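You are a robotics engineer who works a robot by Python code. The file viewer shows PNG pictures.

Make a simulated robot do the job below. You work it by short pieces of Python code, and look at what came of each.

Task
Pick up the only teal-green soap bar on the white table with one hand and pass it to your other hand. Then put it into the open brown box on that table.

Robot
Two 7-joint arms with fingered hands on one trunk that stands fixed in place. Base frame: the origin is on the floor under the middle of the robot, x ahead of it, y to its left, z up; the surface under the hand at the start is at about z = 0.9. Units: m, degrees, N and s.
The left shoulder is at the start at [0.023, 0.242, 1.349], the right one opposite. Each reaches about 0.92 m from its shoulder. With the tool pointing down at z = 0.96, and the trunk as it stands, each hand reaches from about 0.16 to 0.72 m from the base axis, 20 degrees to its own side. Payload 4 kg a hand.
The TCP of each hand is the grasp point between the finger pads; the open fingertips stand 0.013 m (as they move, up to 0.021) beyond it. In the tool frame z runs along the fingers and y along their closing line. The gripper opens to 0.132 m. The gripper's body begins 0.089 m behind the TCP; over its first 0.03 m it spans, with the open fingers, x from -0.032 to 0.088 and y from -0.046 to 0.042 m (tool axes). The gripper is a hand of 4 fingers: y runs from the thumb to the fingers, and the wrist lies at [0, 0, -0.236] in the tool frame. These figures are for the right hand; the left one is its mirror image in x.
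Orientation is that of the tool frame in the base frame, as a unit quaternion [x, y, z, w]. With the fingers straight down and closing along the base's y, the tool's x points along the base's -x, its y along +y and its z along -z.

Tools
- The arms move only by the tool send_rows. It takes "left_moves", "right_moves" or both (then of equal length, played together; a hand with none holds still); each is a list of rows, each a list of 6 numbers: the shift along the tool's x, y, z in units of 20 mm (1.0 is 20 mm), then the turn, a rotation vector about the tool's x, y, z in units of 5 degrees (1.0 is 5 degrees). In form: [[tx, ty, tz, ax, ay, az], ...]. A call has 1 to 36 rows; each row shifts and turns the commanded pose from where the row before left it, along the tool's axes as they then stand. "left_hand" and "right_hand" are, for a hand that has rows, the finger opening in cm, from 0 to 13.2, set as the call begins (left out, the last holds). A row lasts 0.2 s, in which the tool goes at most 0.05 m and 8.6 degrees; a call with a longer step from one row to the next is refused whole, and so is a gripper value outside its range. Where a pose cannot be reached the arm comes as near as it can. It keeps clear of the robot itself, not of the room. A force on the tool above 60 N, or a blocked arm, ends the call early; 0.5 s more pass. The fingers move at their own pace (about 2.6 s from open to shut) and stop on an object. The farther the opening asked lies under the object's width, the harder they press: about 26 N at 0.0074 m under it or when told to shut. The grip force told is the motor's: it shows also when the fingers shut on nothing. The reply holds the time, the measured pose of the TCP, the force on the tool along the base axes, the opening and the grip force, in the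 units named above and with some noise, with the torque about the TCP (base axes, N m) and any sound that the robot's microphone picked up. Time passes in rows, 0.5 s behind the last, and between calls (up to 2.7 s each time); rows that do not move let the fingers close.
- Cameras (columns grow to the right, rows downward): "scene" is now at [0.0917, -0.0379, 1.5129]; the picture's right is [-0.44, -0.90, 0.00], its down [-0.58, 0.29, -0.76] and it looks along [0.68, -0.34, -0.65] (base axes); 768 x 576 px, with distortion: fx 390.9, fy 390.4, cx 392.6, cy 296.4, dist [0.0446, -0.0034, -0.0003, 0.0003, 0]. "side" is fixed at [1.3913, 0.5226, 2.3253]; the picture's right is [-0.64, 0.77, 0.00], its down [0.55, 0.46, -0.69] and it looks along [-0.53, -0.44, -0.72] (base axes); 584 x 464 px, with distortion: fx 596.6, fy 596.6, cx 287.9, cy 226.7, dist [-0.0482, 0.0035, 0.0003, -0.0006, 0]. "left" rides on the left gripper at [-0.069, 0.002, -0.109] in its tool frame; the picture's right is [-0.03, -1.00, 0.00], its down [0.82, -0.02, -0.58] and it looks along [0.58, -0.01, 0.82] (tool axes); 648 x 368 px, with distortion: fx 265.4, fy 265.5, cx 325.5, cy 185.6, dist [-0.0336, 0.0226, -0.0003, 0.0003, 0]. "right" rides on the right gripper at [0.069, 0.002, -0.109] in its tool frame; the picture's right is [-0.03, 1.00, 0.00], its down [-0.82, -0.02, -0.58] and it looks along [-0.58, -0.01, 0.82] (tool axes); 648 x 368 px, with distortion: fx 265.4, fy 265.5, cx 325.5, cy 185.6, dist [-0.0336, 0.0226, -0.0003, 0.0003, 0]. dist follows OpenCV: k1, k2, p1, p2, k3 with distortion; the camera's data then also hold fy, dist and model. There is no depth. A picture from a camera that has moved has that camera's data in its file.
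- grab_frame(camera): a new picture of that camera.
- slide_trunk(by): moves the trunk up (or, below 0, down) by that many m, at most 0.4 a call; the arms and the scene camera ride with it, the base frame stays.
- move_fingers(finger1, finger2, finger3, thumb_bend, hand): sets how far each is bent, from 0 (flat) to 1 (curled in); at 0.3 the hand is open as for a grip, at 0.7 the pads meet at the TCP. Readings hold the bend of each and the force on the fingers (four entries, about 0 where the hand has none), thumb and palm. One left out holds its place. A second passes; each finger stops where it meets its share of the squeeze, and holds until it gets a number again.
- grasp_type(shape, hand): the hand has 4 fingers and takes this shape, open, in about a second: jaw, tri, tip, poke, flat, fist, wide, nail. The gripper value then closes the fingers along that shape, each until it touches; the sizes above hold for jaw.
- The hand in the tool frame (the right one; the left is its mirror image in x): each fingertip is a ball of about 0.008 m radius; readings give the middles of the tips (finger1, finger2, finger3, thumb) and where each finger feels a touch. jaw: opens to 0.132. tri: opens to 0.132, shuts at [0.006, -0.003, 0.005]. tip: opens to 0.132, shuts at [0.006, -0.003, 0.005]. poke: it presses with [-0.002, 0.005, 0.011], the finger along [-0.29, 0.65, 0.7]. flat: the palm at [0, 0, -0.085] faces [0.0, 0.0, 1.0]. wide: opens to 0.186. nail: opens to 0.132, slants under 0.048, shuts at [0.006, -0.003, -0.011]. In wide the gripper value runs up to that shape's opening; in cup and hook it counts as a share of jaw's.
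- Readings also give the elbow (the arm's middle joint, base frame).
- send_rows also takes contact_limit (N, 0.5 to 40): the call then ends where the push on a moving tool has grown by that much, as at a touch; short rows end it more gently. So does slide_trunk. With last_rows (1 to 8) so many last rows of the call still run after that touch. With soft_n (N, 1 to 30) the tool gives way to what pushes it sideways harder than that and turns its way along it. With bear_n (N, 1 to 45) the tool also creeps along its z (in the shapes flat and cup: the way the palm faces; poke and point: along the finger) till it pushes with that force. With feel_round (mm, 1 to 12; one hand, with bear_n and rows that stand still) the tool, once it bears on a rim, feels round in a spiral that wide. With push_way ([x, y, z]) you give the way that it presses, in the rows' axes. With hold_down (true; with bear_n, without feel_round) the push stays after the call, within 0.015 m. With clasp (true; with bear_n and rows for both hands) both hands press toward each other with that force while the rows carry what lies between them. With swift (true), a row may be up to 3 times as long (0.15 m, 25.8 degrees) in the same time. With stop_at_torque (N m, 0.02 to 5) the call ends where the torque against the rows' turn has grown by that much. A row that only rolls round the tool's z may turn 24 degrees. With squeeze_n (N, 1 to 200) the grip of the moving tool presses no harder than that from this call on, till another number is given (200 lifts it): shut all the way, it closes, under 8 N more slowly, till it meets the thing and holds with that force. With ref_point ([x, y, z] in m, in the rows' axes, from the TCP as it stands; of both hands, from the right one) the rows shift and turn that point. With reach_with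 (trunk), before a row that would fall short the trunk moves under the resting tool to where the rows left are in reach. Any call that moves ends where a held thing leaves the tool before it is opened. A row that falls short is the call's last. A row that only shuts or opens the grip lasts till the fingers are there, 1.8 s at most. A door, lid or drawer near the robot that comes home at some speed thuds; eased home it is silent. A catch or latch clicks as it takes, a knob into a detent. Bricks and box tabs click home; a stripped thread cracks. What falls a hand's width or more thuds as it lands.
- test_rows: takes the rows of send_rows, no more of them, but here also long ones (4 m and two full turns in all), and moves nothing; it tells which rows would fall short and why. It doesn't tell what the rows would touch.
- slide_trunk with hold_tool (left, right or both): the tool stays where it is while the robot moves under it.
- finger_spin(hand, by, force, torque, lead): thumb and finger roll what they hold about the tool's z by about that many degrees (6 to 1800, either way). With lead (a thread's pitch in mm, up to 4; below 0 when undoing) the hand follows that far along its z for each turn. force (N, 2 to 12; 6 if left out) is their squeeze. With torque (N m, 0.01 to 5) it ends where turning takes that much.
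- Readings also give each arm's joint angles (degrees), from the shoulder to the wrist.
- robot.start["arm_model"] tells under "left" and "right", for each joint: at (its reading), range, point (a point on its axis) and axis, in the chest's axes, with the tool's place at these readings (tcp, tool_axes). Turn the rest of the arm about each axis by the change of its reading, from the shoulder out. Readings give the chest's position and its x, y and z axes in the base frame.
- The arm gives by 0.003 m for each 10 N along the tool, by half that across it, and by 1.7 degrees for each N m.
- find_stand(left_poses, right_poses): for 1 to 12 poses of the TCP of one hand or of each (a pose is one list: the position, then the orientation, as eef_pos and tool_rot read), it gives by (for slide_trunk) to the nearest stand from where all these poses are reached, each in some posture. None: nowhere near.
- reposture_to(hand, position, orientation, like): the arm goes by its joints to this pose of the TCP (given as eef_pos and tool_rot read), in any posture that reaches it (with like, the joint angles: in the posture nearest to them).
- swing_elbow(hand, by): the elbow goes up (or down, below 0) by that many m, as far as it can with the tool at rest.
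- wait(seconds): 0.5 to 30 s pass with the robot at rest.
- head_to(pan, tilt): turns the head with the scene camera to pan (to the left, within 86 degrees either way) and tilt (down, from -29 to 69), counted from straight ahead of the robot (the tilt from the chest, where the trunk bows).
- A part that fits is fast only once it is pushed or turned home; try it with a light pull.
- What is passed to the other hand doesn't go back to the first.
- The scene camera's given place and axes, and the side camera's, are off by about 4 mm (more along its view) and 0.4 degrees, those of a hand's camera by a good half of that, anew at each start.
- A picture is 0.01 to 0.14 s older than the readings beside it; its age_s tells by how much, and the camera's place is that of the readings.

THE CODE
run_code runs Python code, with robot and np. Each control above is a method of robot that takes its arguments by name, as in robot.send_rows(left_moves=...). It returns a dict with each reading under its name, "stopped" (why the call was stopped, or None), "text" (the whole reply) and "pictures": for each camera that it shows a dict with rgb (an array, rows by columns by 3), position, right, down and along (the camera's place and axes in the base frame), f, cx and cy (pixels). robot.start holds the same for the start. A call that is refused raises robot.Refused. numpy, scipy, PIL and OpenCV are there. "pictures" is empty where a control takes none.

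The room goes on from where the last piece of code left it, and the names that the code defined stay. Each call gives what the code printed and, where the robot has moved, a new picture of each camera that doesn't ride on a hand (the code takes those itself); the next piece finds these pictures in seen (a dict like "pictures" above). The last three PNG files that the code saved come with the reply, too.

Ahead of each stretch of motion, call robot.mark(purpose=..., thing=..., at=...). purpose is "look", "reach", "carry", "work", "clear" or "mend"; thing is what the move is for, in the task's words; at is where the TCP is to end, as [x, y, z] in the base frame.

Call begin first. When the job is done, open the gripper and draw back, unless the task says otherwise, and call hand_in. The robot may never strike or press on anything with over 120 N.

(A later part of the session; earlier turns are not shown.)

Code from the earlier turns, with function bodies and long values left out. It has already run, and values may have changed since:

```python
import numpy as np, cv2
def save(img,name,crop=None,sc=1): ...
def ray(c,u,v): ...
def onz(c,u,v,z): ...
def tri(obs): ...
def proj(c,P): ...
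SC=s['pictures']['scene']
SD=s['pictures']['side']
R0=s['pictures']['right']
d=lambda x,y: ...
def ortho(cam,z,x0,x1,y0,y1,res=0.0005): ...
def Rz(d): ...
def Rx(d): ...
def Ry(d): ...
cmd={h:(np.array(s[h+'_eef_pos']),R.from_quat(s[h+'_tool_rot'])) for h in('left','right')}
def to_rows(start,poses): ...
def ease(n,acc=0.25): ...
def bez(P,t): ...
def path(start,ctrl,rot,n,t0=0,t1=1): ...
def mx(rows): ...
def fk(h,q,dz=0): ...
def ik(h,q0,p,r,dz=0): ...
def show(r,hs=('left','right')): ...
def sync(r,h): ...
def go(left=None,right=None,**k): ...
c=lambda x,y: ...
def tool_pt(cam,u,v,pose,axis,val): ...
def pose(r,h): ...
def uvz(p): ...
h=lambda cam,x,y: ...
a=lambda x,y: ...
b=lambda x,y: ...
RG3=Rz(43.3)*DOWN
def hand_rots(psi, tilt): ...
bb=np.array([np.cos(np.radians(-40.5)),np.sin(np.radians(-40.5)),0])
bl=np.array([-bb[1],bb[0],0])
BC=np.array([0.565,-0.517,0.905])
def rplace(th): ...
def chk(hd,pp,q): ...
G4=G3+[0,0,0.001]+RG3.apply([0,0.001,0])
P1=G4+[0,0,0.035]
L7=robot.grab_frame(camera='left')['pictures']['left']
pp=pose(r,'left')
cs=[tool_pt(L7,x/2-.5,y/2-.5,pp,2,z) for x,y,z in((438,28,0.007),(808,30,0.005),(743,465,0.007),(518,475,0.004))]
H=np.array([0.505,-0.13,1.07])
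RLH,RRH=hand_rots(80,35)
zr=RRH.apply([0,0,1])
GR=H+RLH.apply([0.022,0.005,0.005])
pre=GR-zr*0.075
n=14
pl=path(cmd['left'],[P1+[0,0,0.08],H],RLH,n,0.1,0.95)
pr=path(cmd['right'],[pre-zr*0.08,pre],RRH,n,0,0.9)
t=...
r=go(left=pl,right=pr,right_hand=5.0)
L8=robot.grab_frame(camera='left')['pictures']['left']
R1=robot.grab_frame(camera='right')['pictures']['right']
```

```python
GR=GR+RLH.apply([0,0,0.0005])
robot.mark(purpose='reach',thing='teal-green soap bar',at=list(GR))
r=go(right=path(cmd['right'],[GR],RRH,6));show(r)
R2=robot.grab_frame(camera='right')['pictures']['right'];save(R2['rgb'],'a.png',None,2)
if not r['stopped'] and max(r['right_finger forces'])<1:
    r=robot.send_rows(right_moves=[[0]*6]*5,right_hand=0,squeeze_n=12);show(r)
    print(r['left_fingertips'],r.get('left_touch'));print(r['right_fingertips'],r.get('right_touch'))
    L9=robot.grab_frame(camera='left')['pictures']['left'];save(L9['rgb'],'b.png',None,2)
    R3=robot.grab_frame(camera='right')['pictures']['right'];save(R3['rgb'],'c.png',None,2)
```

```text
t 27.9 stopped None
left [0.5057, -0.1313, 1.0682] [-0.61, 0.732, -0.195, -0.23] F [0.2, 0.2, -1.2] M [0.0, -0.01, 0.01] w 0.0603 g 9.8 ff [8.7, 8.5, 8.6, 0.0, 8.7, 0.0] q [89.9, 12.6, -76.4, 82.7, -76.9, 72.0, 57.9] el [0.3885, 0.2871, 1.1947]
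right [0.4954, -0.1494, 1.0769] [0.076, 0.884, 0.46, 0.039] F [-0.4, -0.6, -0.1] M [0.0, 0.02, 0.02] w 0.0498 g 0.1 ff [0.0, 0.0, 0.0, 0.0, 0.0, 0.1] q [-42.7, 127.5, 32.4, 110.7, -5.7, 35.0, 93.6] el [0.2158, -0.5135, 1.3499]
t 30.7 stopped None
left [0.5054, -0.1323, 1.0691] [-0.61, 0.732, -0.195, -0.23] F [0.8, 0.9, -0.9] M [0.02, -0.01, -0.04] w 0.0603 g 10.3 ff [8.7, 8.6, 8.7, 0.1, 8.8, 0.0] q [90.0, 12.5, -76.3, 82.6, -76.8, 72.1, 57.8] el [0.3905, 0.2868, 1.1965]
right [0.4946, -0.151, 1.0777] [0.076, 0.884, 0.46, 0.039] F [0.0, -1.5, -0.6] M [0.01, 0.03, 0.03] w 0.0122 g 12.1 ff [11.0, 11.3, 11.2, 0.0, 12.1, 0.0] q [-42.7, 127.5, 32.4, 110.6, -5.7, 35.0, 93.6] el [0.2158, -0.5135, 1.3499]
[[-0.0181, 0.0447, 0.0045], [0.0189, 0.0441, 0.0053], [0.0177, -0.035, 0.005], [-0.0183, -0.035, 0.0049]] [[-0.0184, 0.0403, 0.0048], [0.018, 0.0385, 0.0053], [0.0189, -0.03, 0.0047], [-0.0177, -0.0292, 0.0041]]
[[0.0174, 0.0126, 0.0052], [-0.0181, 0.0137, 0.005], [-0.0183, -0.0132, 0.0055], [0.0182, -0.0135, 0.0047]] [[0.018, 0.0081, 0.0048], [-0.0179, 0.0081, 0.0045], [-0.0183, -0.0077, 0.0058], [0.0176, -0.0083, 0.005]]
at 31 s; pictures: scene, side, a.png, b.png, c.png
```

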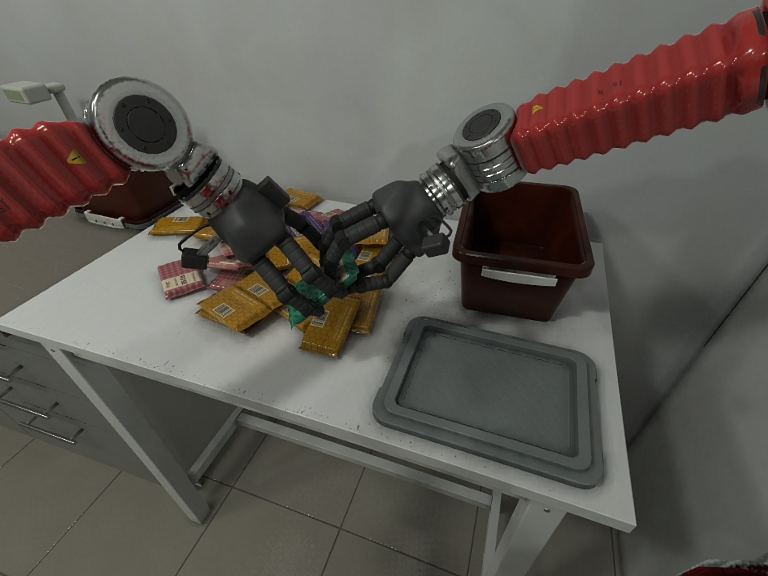

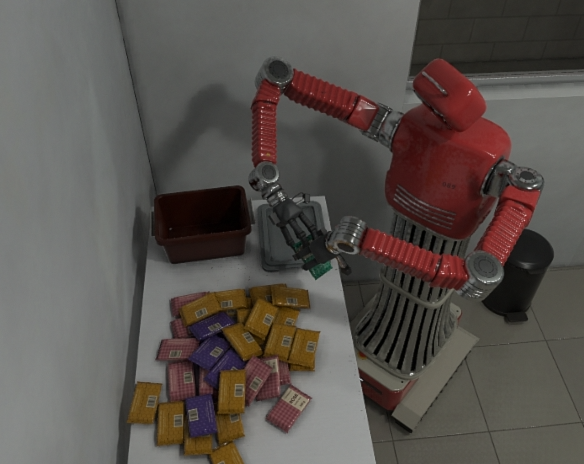

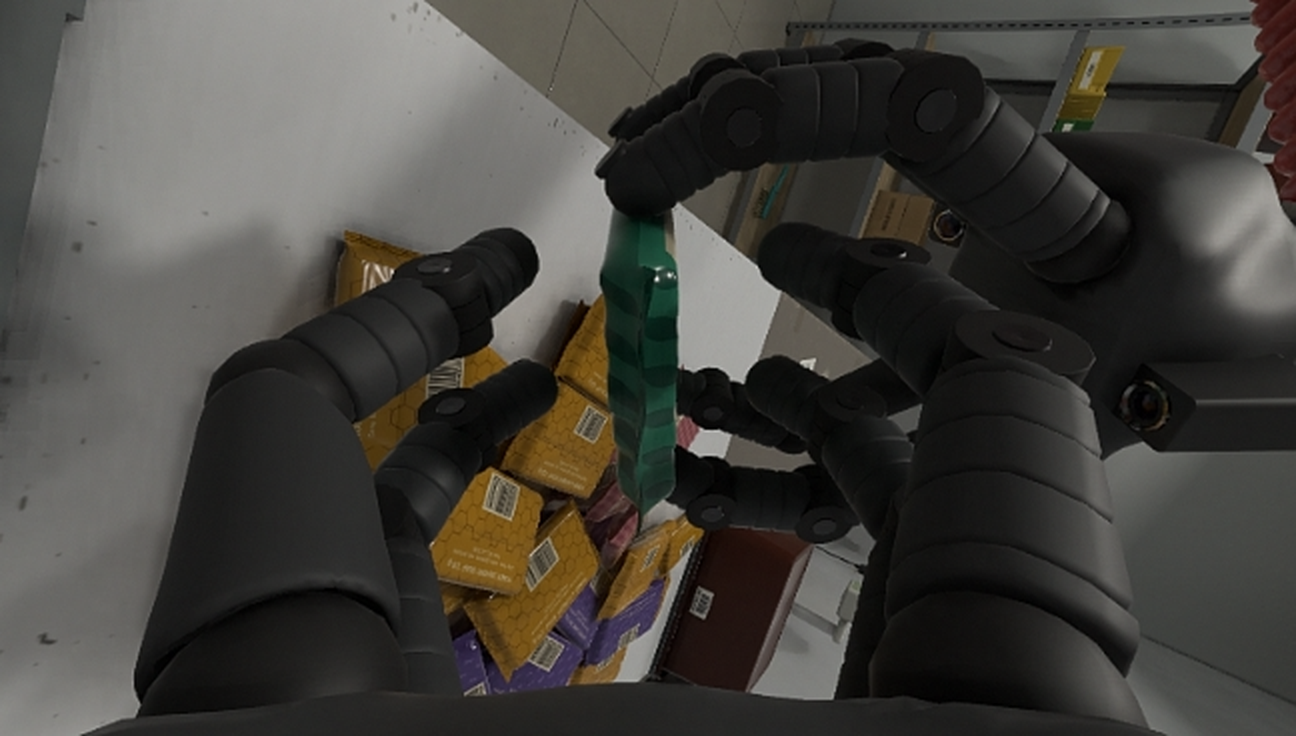

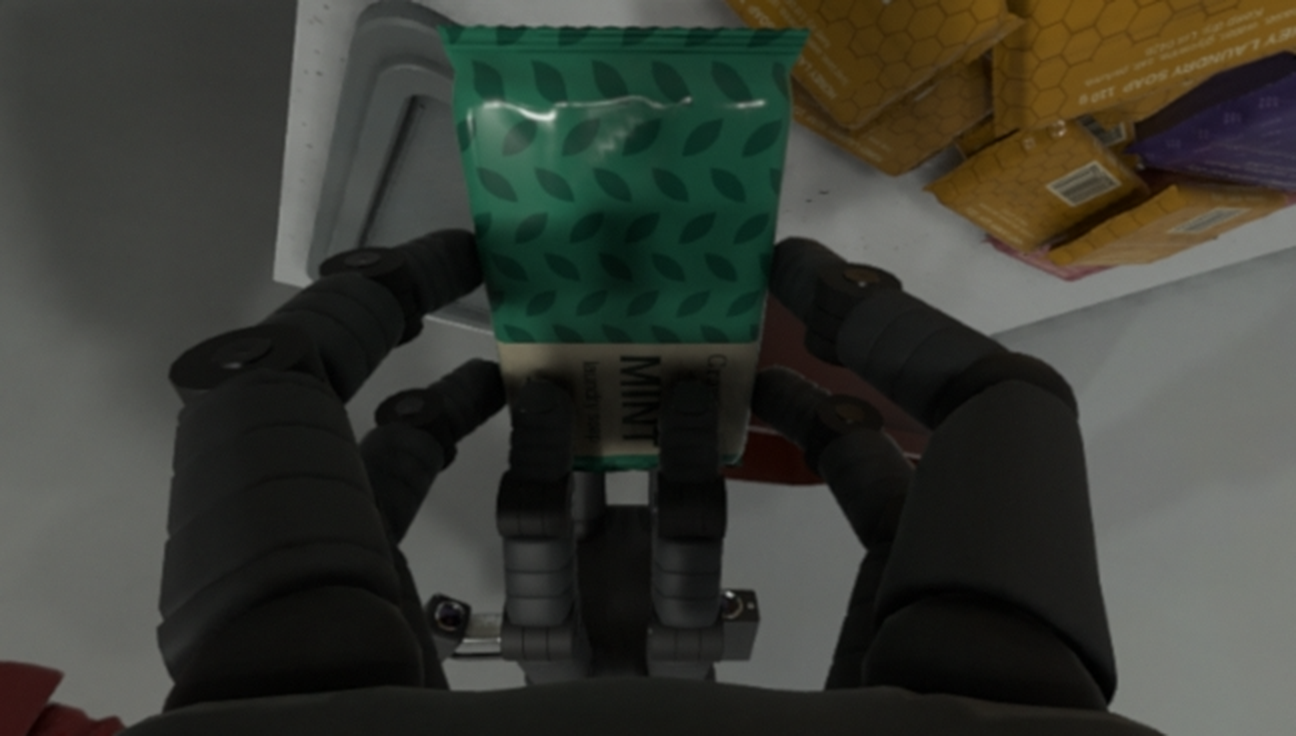

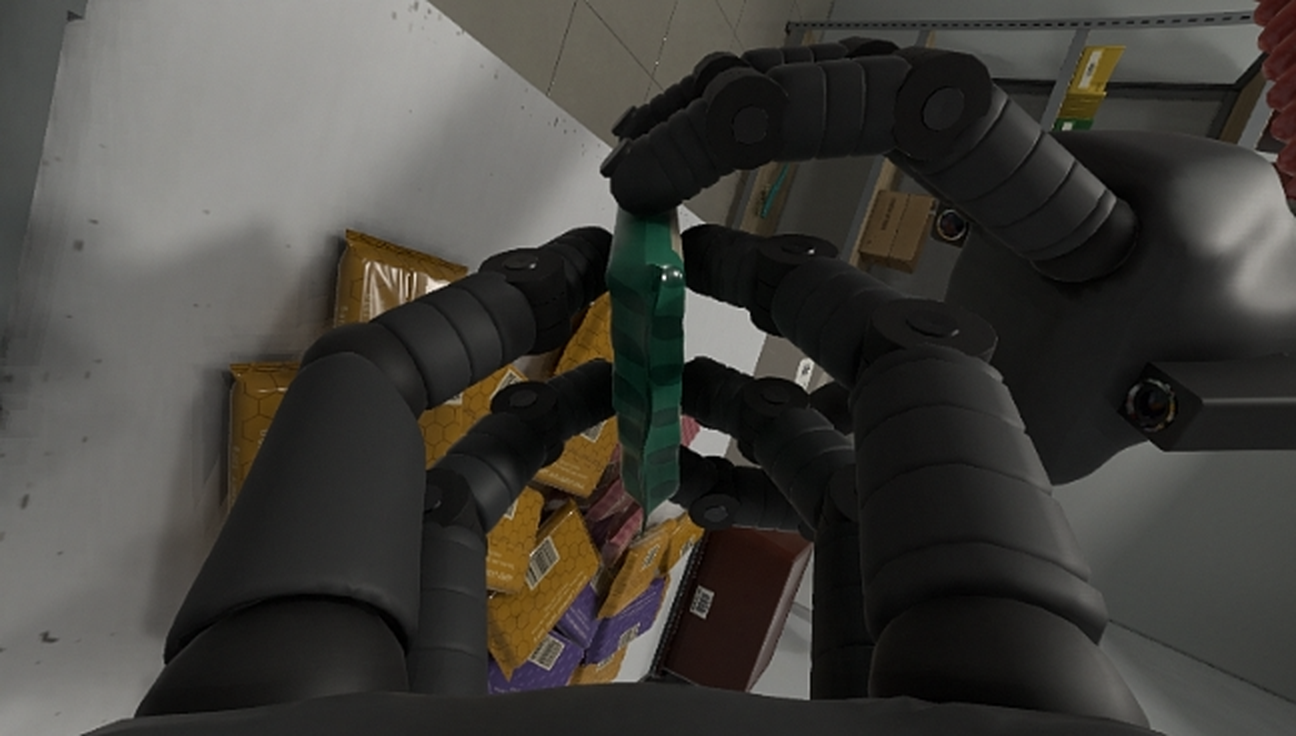

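```python
zl=RLH.apply([0,0,1])
LE=H-zl*0.10+[0,0.06,0]
robot.mark(purpose='clear',thing='teal-green soap bar',at=list(LE))
pl=[cmd['left']]*3+path(cmd['left'],[H-zl*0.09,LE],RLH,7)
r=go(left=pl,left_hand=10.0);show(r);print(r['right_fingertips'],r.get('right_touch'))
R4=robot.grab_frame(camera='right')['pictures']['right'];save(R4['rgb'],'c.png',None,2)
```

```text
t 34.3 stopped None
left [0.5157, -0.0138, 1.1492] [-0.61, 0.732, -0.196, -0.231] F [0.1, -0.1, 0.2] M [-0.01, -0.02, 0.0] w 0.1017 g 0.0 ff [0.2, 0.0, 0.0, 0.0, 0.0, 0.0] q [94.7, 26.1, -69.7, 87.1, -68.4, 82.6, 53.5] el [0.3622, 0.3705, 1.2305]
right [0.4947, -0.1508, 1.0775] [0.077, 0.884, 0.46, 0.039] F [-0.3, -0.2, -0.5] M [-0.03, 0.03, 0.01] w 0.0122 g 11.9 ff [11.0, 11.1, 11.3, 0.1, 11.8, 0.0] q [-42.7, 127.5, 32.4, 110.7, -5.7, 34.9, 93.6] el [0.2158, -0.5135, 1.3499]
[[0.0174, 0.0126, 0.0052], [-0.0181, 0.0137, 0.005], [-0.0183, -0.0132, 0.0055], [0.0182, -0.0135, 0.0047]] [[0.018, 0.0081, 0.0052], [-0.0185, 0.0081, 0.0047], [-0.0177, -0.0078, 0.0052], [0.0182, -0.0077, 0.0048]]
at 34 s; pictures: scene, side, c.png
```

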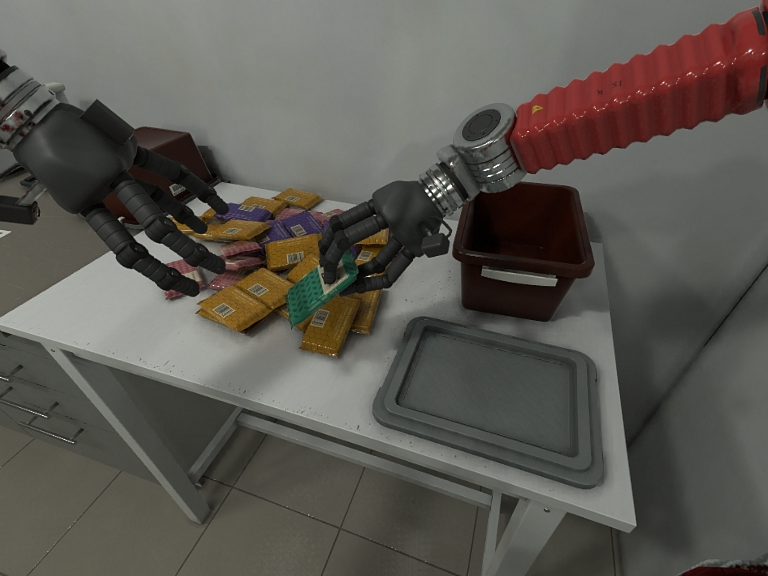

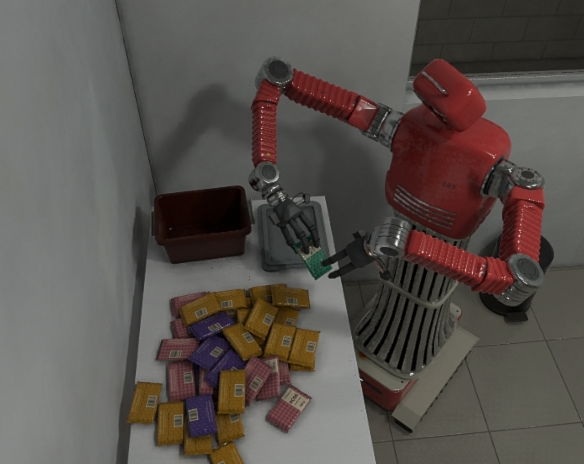

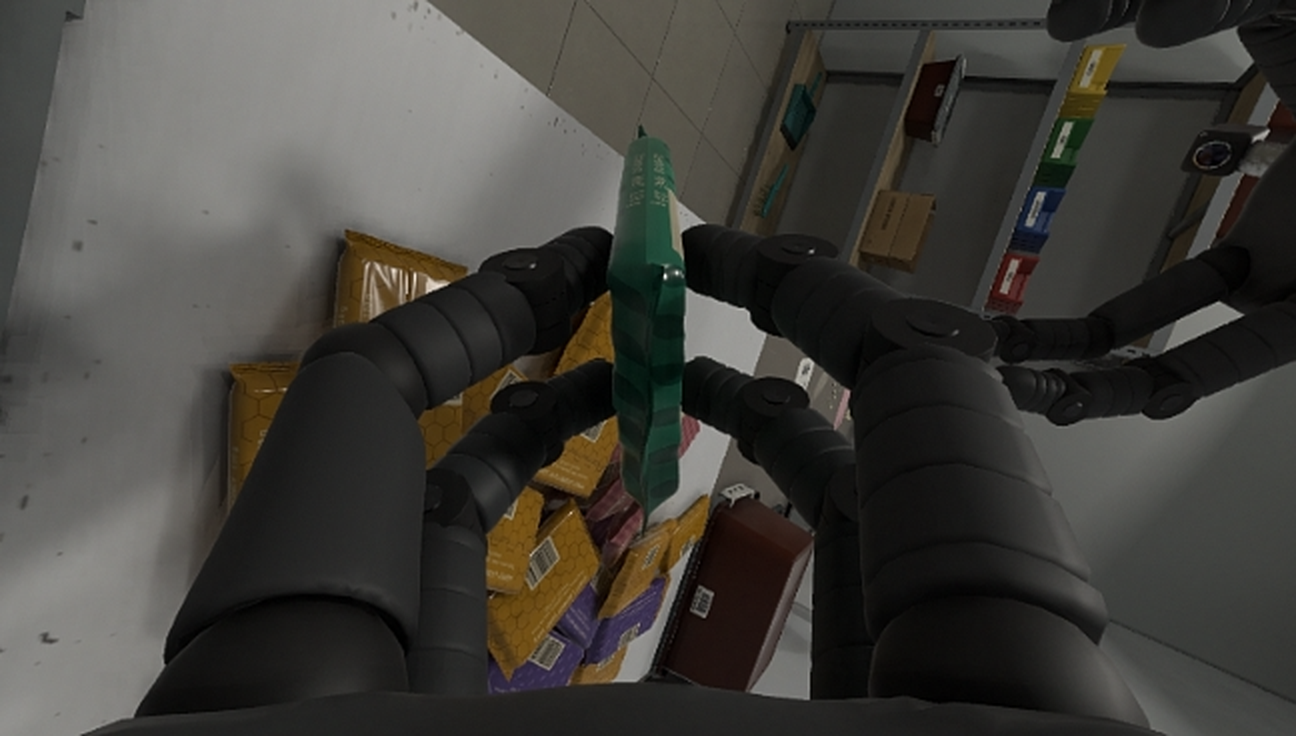

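```python
SC3=seen['scene']
def ortho2(cam,z,gain=2.2,res=0.0005):
    A=np.arange(0.17,-0.17,-res);B=np.arange(0.13,-0.13,-res)
    X,Y=np.meshgrid(A,B,indexing='ij')
    P=np.array([BC[0],BC[1],z])+X.reshape(-1,1)*bb+Y.reshape(-1,1)*bl
    uv=proj(cam,P).reshape(X.shape+(2,)).astype(np.float32)
    im=cv2.remap(cam['rgb'],uv[...,0],uv[...,1],cv2.INTER_CUBIC)
    im=np.clip(255*(im/255.)**0.55,0,255).astype(np.uint8).copy()
    for x in np.arange(-0.15,0.16,0.05):
        k=int((0.17-x)/res);cv2.line(im,(0,k),(im.shape[1],k),(255,255,0),1);cv2.putText(im,'%.2f'%x,(0,k-2),0,0.4,(0,255,255))
    for y in np.arange(-0.1,0.11,0.05):
        k=int((0.13-y)/res);cv2.line(im,(k,0),(k,im.shape[0]),(255,255,0),1);cv2.putText(im,'%.2f'%y,(k+2,12),0,0.4,(0,255,255))
    return im
save(np.hstack([ortho2(c_,1.031) for c_ in(SC3,SD,R0)]),'a.png')
save(np.hstack([ortho2(c_,0.904) for c_ in(SC,SD,R0)]),'b.png')
```

```text
at 34 s; pictures: a.png, b.png
```

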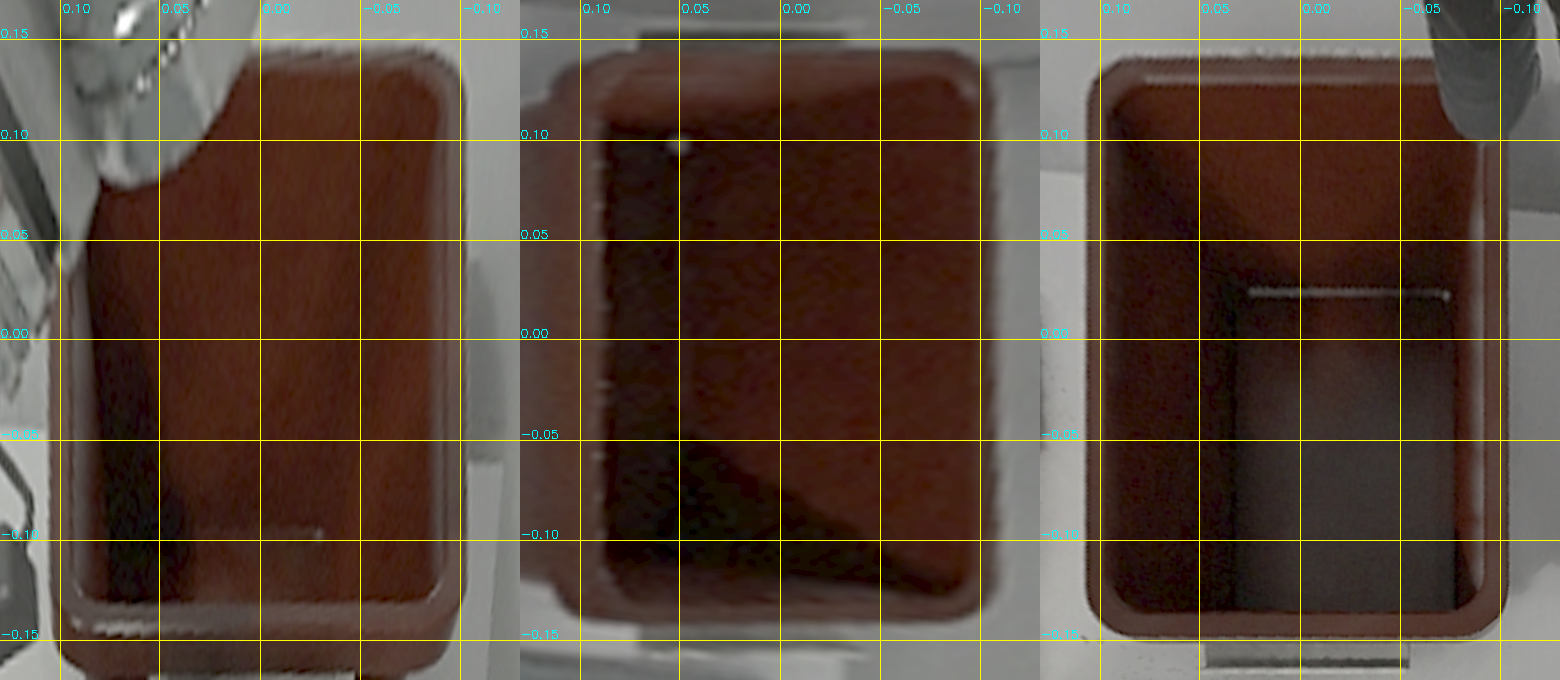

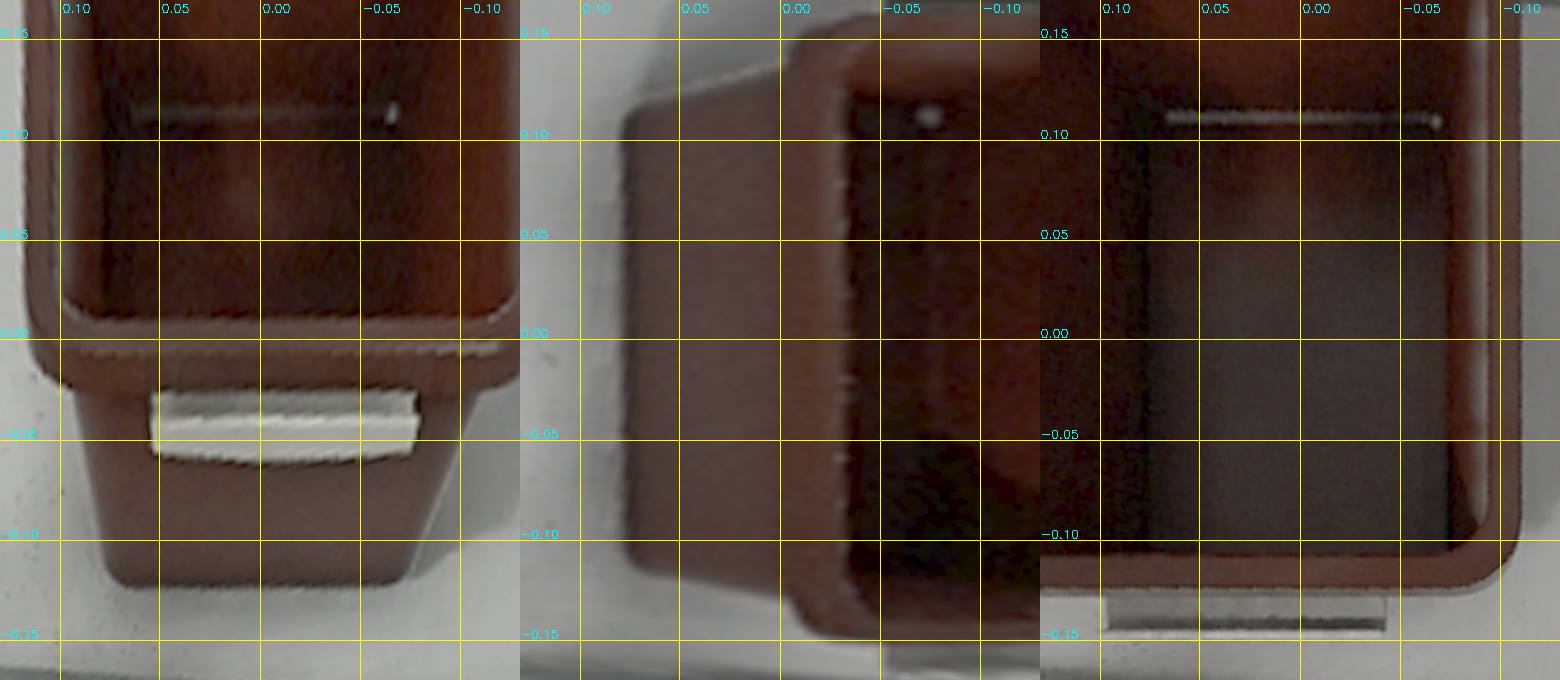

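```python
def BP(a_,b_,z): return np.array([BC[0],BC[1],z])+bb*a_+bl*b_
RP=rplace(45)
PP=BP(0.029,0.018,0.964)
def grid(xs,ys,zs): return np.array([[x,y,z] for x in xs for y in ys for z in zs])
soap=grid([-0.034,0,0.034],[0],[0.086]); soap=np.vstack([soap,grid([-0.033,0.033],[-0.008,0.008],[0.073,0.03,-0.02])])
def handpts(k):
    P=[grid([-0.03,0.03],[-k,k],[-0.06,-0.045]),grid([-0.029,0.029],[-(k-0.006),k-0.006],[-0.016]),grid([-0.04,0,0.035],[-0.048,0,0.048],np.linspace(-0.089,-0.14,5)),
       grid([0.055,0.09],[-0.016,0.016],[-0.095,-0.115,-0.14]),grid([0.075],[0],[-0.16])]
    for z,rad in[(z,0.043) for z in np.linspace(-0.14,-0.2,5)]+[(z,0.058) for z in(-0.21,-0.236,-0.27)]:
        P.append(np.array([[rad*np.cos(t),rad*np.sin(t),z] for t in np.linspace(0,6.28,12)]))
    return np.vstack(P)
# box wall samples
W=[]
for z in np.linspace(0.903,1.031,27):
    f=(z-0.903)/0.128;ha=0.113+f*0.017;hb=0.074+f*0.016
    for ex in([0,0.014] if z>1.005 else [0]):
        for t in np.linspace(-1,1,55):
            W+= [BP(t*(ha+ex),s_*(hb+ex),z) for s_ in(-1,1)]+[BP(s_*(ha+ex),t*(hb+ex),z) for s_ in(-1,1)]
from scipy.spatial import cKDTree
WT=cKDTree(np.array(W))
def clear(pp,pts): return np.array([WT.query(o.apply(pts)+p)[0].min() for p,o in pp])
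p0=cmd['right'][0]
pr=path(cmd['right'],[p0+[0,-0.06,0.10],PP+[0,0.10,0.30],PP+[0,0,0.30],PP+[0,0,0.20],PP+[0,0,0.014]],RP,24,0,0.72)
print(mx(to_rows(cmd['right'],pr)))
print(np.array([p for p,o in pr])[::2])
print('soap',clear(pr+[(PP,RP)],soap));print('hand',clear(pr+[(PP,RP)],handpts(0.06)))
zp=RP.apply([0,0,1])
rel=[(PP-zp*s_,RP) for s_ in(0.01,0.03)]+[(PP-zp*0.03+[0,0,z],RP) for z in(0.04,0.08,0.12,0.16)]
print('release',clear(rel,handpts(0.08)))
print(robot.test_rows(right_moves=to_rows(cmd['right'],pr+[(PP-[0,0,0.004],RP)]+rel))['text'].split('\n')[0])
chk('right',pr,np.array(r['right_joint angles']))
```

```text
(np.float64(0.03179532188021336), np.float64(7.920585667331574))
[[ 0.4966 -0.154   1.0844]
 [ 0.4998 -0.1734  1.1079]
 [ 0.5104 -0.2118  1.1411]
 [ 0.5272 -0.2636  1.1738]
 [ 0.5455 -0.3189  1.1993]
 [ 0.5641 -0.3771  1.2166]
 [ 0.5815 -0.4379  1.2193]
 [ 0.594  -0.4909  1.1896]
 [ 0.598  -0.5144  1.1313]
 [ 0.5987 -0.521   1.0681]
 [ 0.5987 -0.5221  1.0162]
 [ 0.5987 -0.5221  0.9854]]
soap [0.1749 0.1733 0.1715 0.1704 0.1679 0.1471 0.1191 0.0981 0.0837 0.0868
 0.0949 0.1042 0.1109 0.109  0.0936 0.0737 0.0513 0.0365 0.0339 0.0311
 0.0283 0.0262 0.0245 0.0237 0.0221]
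hand [0.106  0.1105 0.1128 0.1185 0.1239 0.1237 0.1338 0.1517 0.1705 0.1884
 0.1872 0.1846 0.18   0.1698 0.1428 0.1108 0.0825 0.0584 0.0434 0.0402
 0.0349 0.0292 0.0208 0.0183 0.0167]
release [0.0174 0.0172 0.0358 0.0419 0.0544 0.0849]
every row is in reach
right 0 [-41. 129.  32. 110.  -7.  36.  94.] 0.0 [ 0.22 -0.51  1.36]
right 4 [-28. 136.  25. 102. -16.  51.  96.] 0.0 [ 0.19 -0.48  1.42]
right 8 [-21. 145.  21.  89. -32.  65.  85.] 0.0 [ 0.18 -0.44  1.47]
right 12 [-19. 146.  15.  87. -56.  61.  73.] 0.0 [ 0.17 -0.43  1.47]
right 16 [-23. 146.   3. 102. -98.  41.  93.] 0.0 [ 0.19 -0.44  1.46]
right 20 [ -36.  141.    5.  103. -120.   40.  113.] 0.0 [ 0.23 -0.46  1.4 ]
right 23 [ -42.  140.    7.  102. -126.   40.  118.] 0.0 [ 0.25 -0.47  1.38]
at 34 s; pictures: scene, side
```

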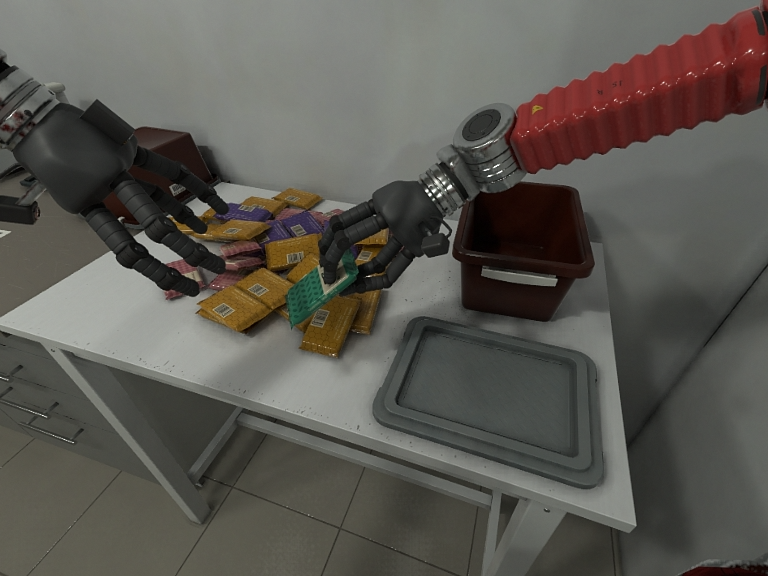

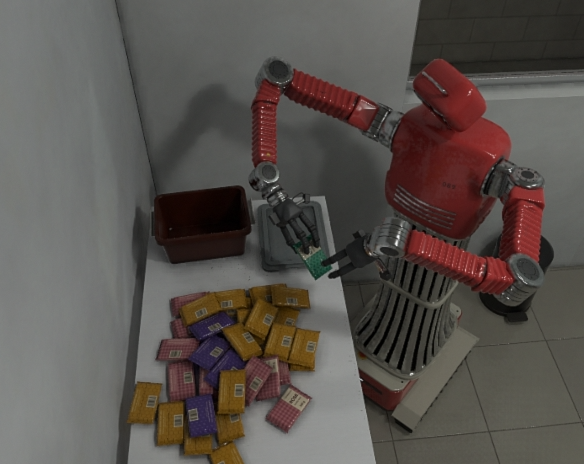

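```python
p0=cmd['right'][0]
pr=path(cmd['right'],[p0+[0,-0.06,0.09],PP+[0,0.10,0.26],PP+[0,0,0.26],PP+[0,0,0.18],PP+[0,0,0.03]],RP,23,0,0.76)
rows=to_rows(cmd['right'],pr);m=mx(rows)
cs_,ch_=clear(pr,soap).min(),clear(pr,handpts(0.06)).min()
t=robot.test_rows(right_moves=rows)['text'].split('\n')[0]
print(p0,m,cs_,ch_,t)
if m[0]<0.05 and m[1]<8.6 and cs_>0.02 and ch_>0.015 and t.startswith('every'):
    robot.mark(purpose='carry',thing='teal-green soap bar',at=[float(x) for x in PP])
    r=go(right=pr);show(r);print(r['right_fingertips'],r.get('right_touch'))
    R5=robot.grab_frame(camera='right')['pictures']['right'];save(np.clip(255*(R5['rgb']/255.)**0.65,0,255).astype(np.uint8),'c.png',None,2)
```

```text
[ 0.4964 -0.15    1.0781] (np.float64(0.030262189392811122), np.float64(7.829710253555965)) 0.025696306431981994 0.026106536459480682 every row is in reach
t 39.4 stopped None
left [0.5158, -0.0137, 1.1494] [-0.61, 0.732, -0.195, -0.232] F [-0.2, 0.1, -0.3] M [-0.01, 0.01, -0.03] w 0.1017 g 0.1 ff [0.0, 0.0, 0.0, 0.0, 0.0, 0.1] q [95.6, 26.4, -71.2, 87.0, -67.4, 81.7, 53.1] el [0.3639, 0.3733, 1.2337]
right [0.5995, -0.5235, 0.9917] [-0.387, 0.839, -0.347, 0.16] F [-0.3, 0.0, -0.5] M [0.01, 0.05, 0.02] w 0.0115 g 12.3 ff [11.0, 11.2, 10.7, 0.0, 10.7, 0.0] q [-42.5, 129.4, 17.2, 103.0, -125.4, 49.6, 106.2] el [0.2201, -0.5091, 1.351]
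[[0.0174, 0.0126, 0.0052], [-0.0181, 0.0137, 0.005], [-0.0183, -0.0132, 0.0055], [0.0182, -0.0135, 0.0047]] [[0.0173, 0.008, 0.0047], [-0.0178, 0.0084, 0.0051], [-0.0182, -0.0076, 0.0049], [0.0181, -0.0083, 0.0058]]
at 39 s; pictures: scene, side, c.png
```

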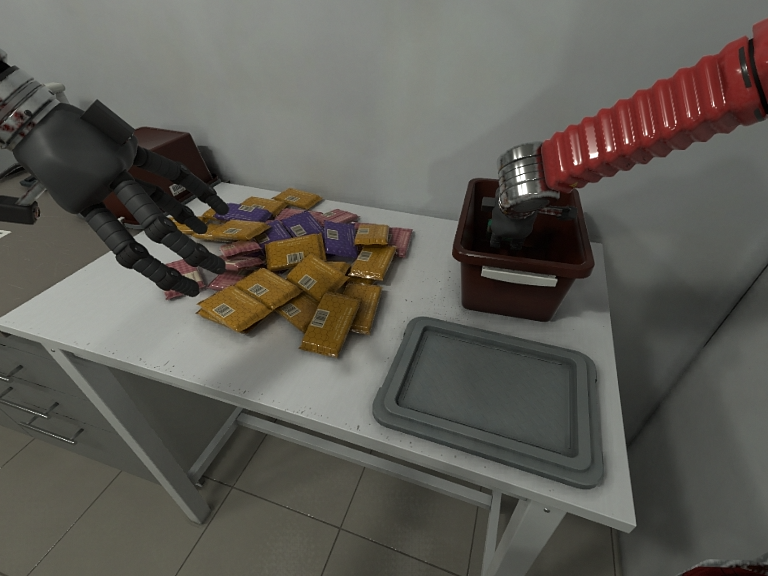

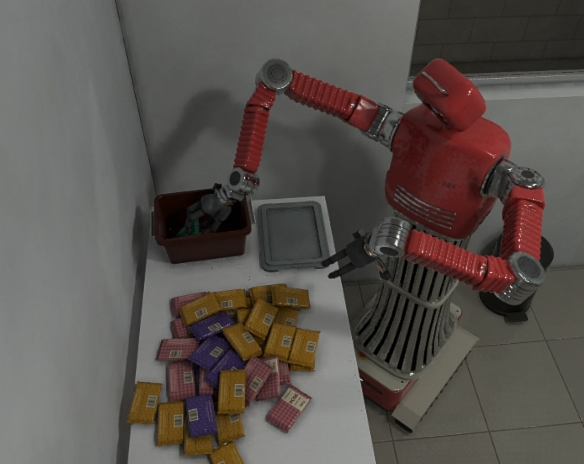

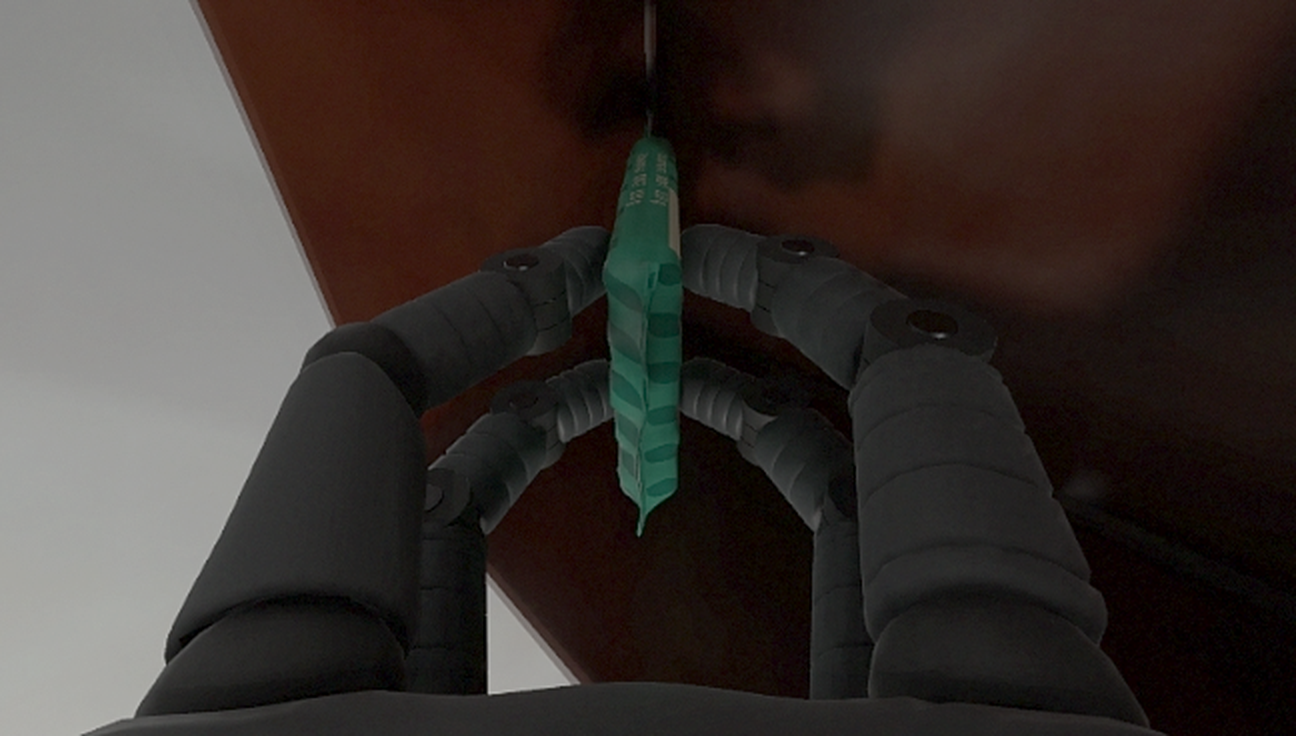

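```python
robot.mark(purpose='carry',thing='teal-green soap bar',at=[float(x) for x in PP])
pr=[(PP+[0,0,z],RP) for z in(0.025,0.02,0.015,0.01,0.006,0.003,0.001,-0.001,-0.002)]
r=go(right=pr,contact_limit=2);show(r,['right']);print(r['right_fingertips'],r.get('right_touch'))
R6=robot.grab_frame(camera='right')['pictures']['right'];save(np.clip(255*(R6['rgb']/255.)**0.65,0,255).astype(np.uint8),'c.png',None,2)
```

```text
t 41.7 stopped stopped in row 9 (right hand): the force on the tool changed by as much as was asked; the commanded pose now lies on the row's line, as far along as the tool got
right [0.5991, -0.5228, 0.9632] [-0.389, 0.838, -0.348, 0.16] F [0.1, 0.6, 0.1] M [-0.05, -0.01, 0.0] w 0.0116 g 12.0 ff [10.9, 11.7, 11.5, 0.0, 11.1, 0.1] q [-47.0, 129.4, 18.4, 102.4, -129.4, 49.2, 110.1] el [0.2311, -0.5079, 1.3339]
[[0.0174, 0.0126, 0.0052], [-0.0181, 0.0137, 0.005], [-0.018, -0.013, 0.0037], [0.0182, -0.0135, 0.0047]] [[0.0177, 0.0072, 0.0055], [-0.0185, 0.0077, 0.0051], [-0.0179, -0.0078, 0.0043], [0.0181, -0.0077, 0.0049]]
at 42 s; pictures: scene, side, c.png
```

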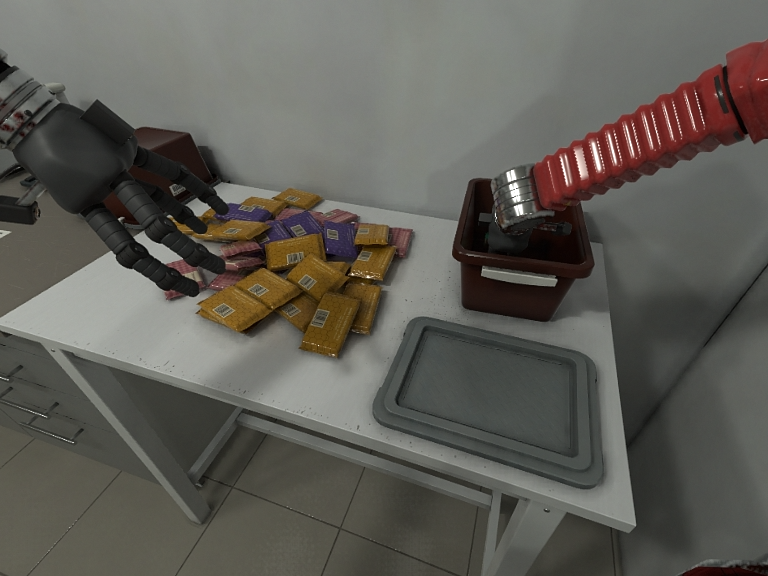

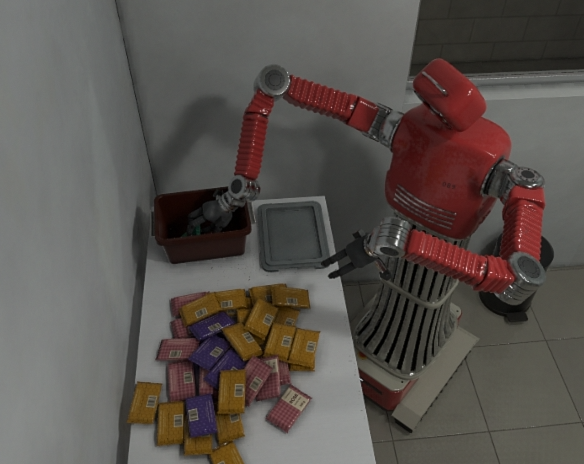

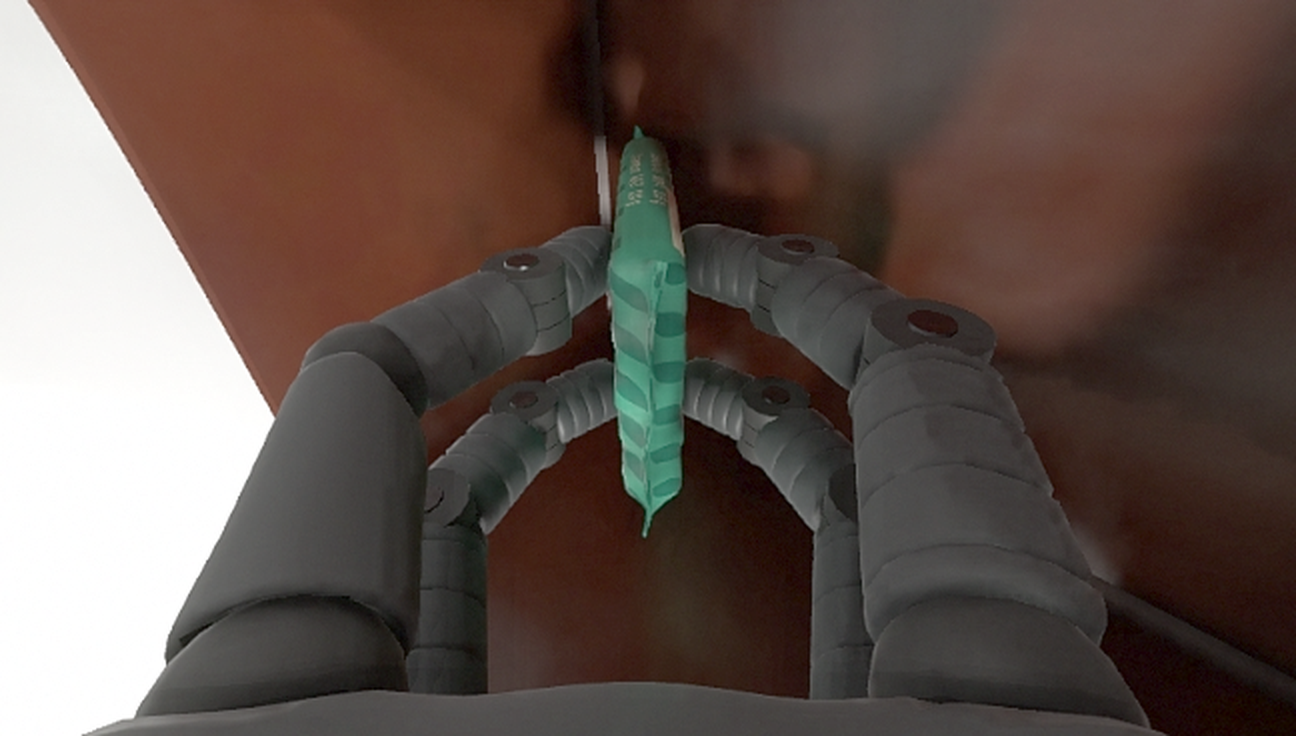

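```python
p0,o0=cmd['right'];zp=o0.apply([0,0,1])
pr=[(p0-zp*s_,o0) for s_ in(0,0,0.004,0.009,0.013,0.017,0.021,0.025,0.030,0.034)]
print(clear(pr,handpts(0.08)).min())
robot.mark(purpose='clear',thing='teal-green soap bar',at=[float(x) for x in pr[-1][0]])
r=go(right=pr,right_hand=9.5);print(r['text'])
R7=robot.grab_frame(camera='right')['pictures']['right'];save(np.clip(255*(R7['rgb']/255.)**0.65,0,255).astype(np.uint8),'c.png',None,2)
```

```text
0.0160255534837585
time_s: 46.1
left_eef_pos: [0.5154, -0.0137, 1.1495]
left_tool_rot: [-0.61, 0.732, -0.195, -0.232]
left_contact_force: [-1.1, -0.6, 0.5]
left_moment: [-0.02, 0.02, 0.0]
left_width: 0.1017
left_grip_force: 0.1
left_shape: jaw
left_bend: [0.4, 0.4, 0.4, 0.39]
left_finger forces: [0.0, 0.1, 0.0, 0.0, 0.0, 0.0]
left_fingertips: [[-0.0179, 0.0585, 0.0053], [0.0178, 0.0575, 0.0045], [0.0176, -0.0575, 0.0048], [-0.0183, -0.0585, 0.0065]]
left_joint angles: [95.6, 26.4, -71.2, 87.0, -67.3, 81.7, 53.1]
left_elbow: [0.3639, 0.3733, 1.2337]
right_eef_pos: [0.5817, -0.5071, 0.9867]
right_tool_rot: [-0.389, 0.838, -0.348, 0.16]
right_contact_force: [0.3, -0.3, -0.6]
right_moment: [-0.02, 0.01, 0.0]
right_width: 0.096
right_grip_force: 0.0
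right_shape: jaw
right_bend: [0.41, 0.41, 0.41, 0.41]
right_finger forces: [0.0, 0.0, 0.0, 0.1, 0.0, 0.0]
right_fingertips: [[0.0177, 0.0557, 0.0049], [-0.0183, 0.0569, 0.0049], [-0.0183, -0.0555, 0.0058], [0.0181, -0.0557, 0.0062]]
right_joint angles: [-41.6, 128.2, 17.4, 108.0, -128.3, 53.0, 109.5]
right_elbow: [0.2141, -0.5153, 1.3507]
right joints allow a turn about the tool's z of: [80.0, -300.0]
trunk travel left (down, up): [-0.436, 0.32]
chest position: [0.0164, 0.0003, 1.2088]
chest axes: [[0.9985, 0.0, -0.0552], [0.0, 1.0, 0.0], [0.0552, 0.0, 0.9985]]
head pan, tilt: [-26.2, 40.4]
at 46 s; pictures: scene, side, c.png
```

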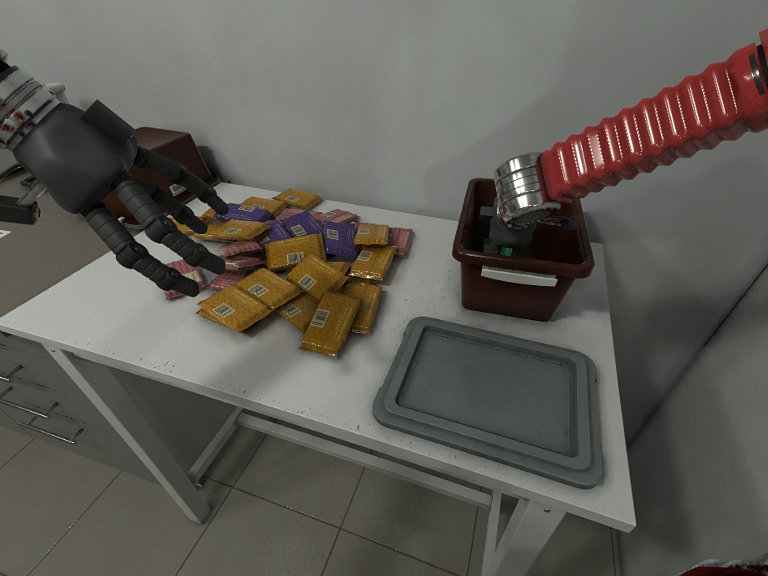

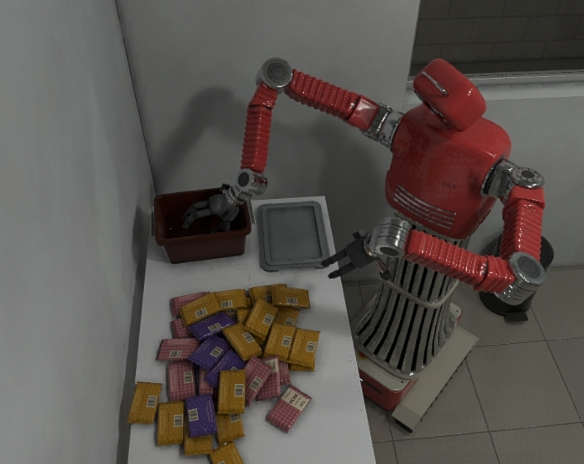

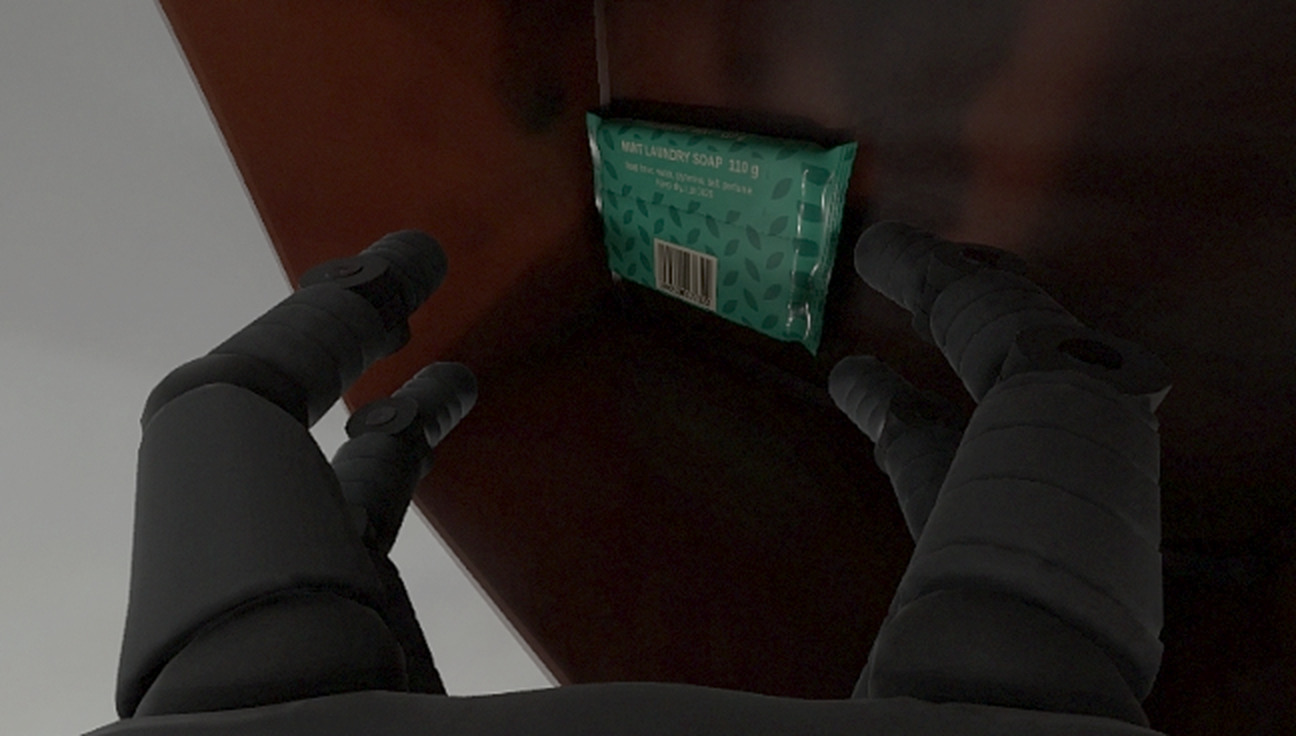

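```python
p0,o0=cmd['right']
RE=p0+[0,0,0.19]-bb*0.05
pr=path(cmd['right'],[p0+[0,0,0.10],p0+[0,0,0.16],RE],o0,9)
rows=to_rows(cmd['right'],pr);t=robot.test_rows(right_moves=rows)['text'].split('\n')[0]
c_=clear(pr,handpts(0.08));print(mx(rows),c_,t)
if t.startswith('every') and c_.min()>0.014:
    robot.mark(purpose='clear',thing='open brown box',at=[float(x) for x in RE])
    r=go(right=pr);show(r)
    R8=robot.grab_frame(camera='right')['pictures']['right'];save(np.clip(255*(R8['rgb']/255.)**0.65,0,255).astype(np.uint8),'c.png',None,2)
    SDe=robot.grab_frame(camera='side')['pictures']['side']
    save(np.hstack([SD['rgb'][170:464,110:380],SDe['rgb'][170:464,110:380]]),'a.png',None,2.5)
```

```text
(np.float64(0.027889475784582868), np.float64(3.1805546814635168e-15)) [0.0246 0.0329 0.0361 0.0439 0.054  0.0731 0.094  0.1039 0.1074] every row is in reach
t 48.4 stopped None
left [0.5156, -0.0138, 1.1494] [-0.61, 0.732, -0.195, -0.232] F [0.4, 0.2, 0.0] M [0.0, 0.0, -0.01] w 0.1017 g 0.1 ff [0.0, 0.0, 0.0, 0.0, 0.0, 0.0] q [95.5, 26.4, -71.2, 87.0, -67.4, 81.7, 53.1] el [0.3639, 0.3723, 1.2345]
right [0.5421, -0.4772, 1.1772] [-0.388, 0.839, -0.347, 0.16] F [0.2, 0.1, -1.4] M [0.0, 0.0, -0.01] w 0.096 g 0.0 ff [0.0, 0.0, 0.0, 0.1, 0.0, 0.0] q [-13.2, 129.9, 17.4, 114.1, -103.1, 64.7, 89.3] el [0.1276, -0.509, 1.4279]
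at 48 s; pictures: scene, side, c.png, a.png
```

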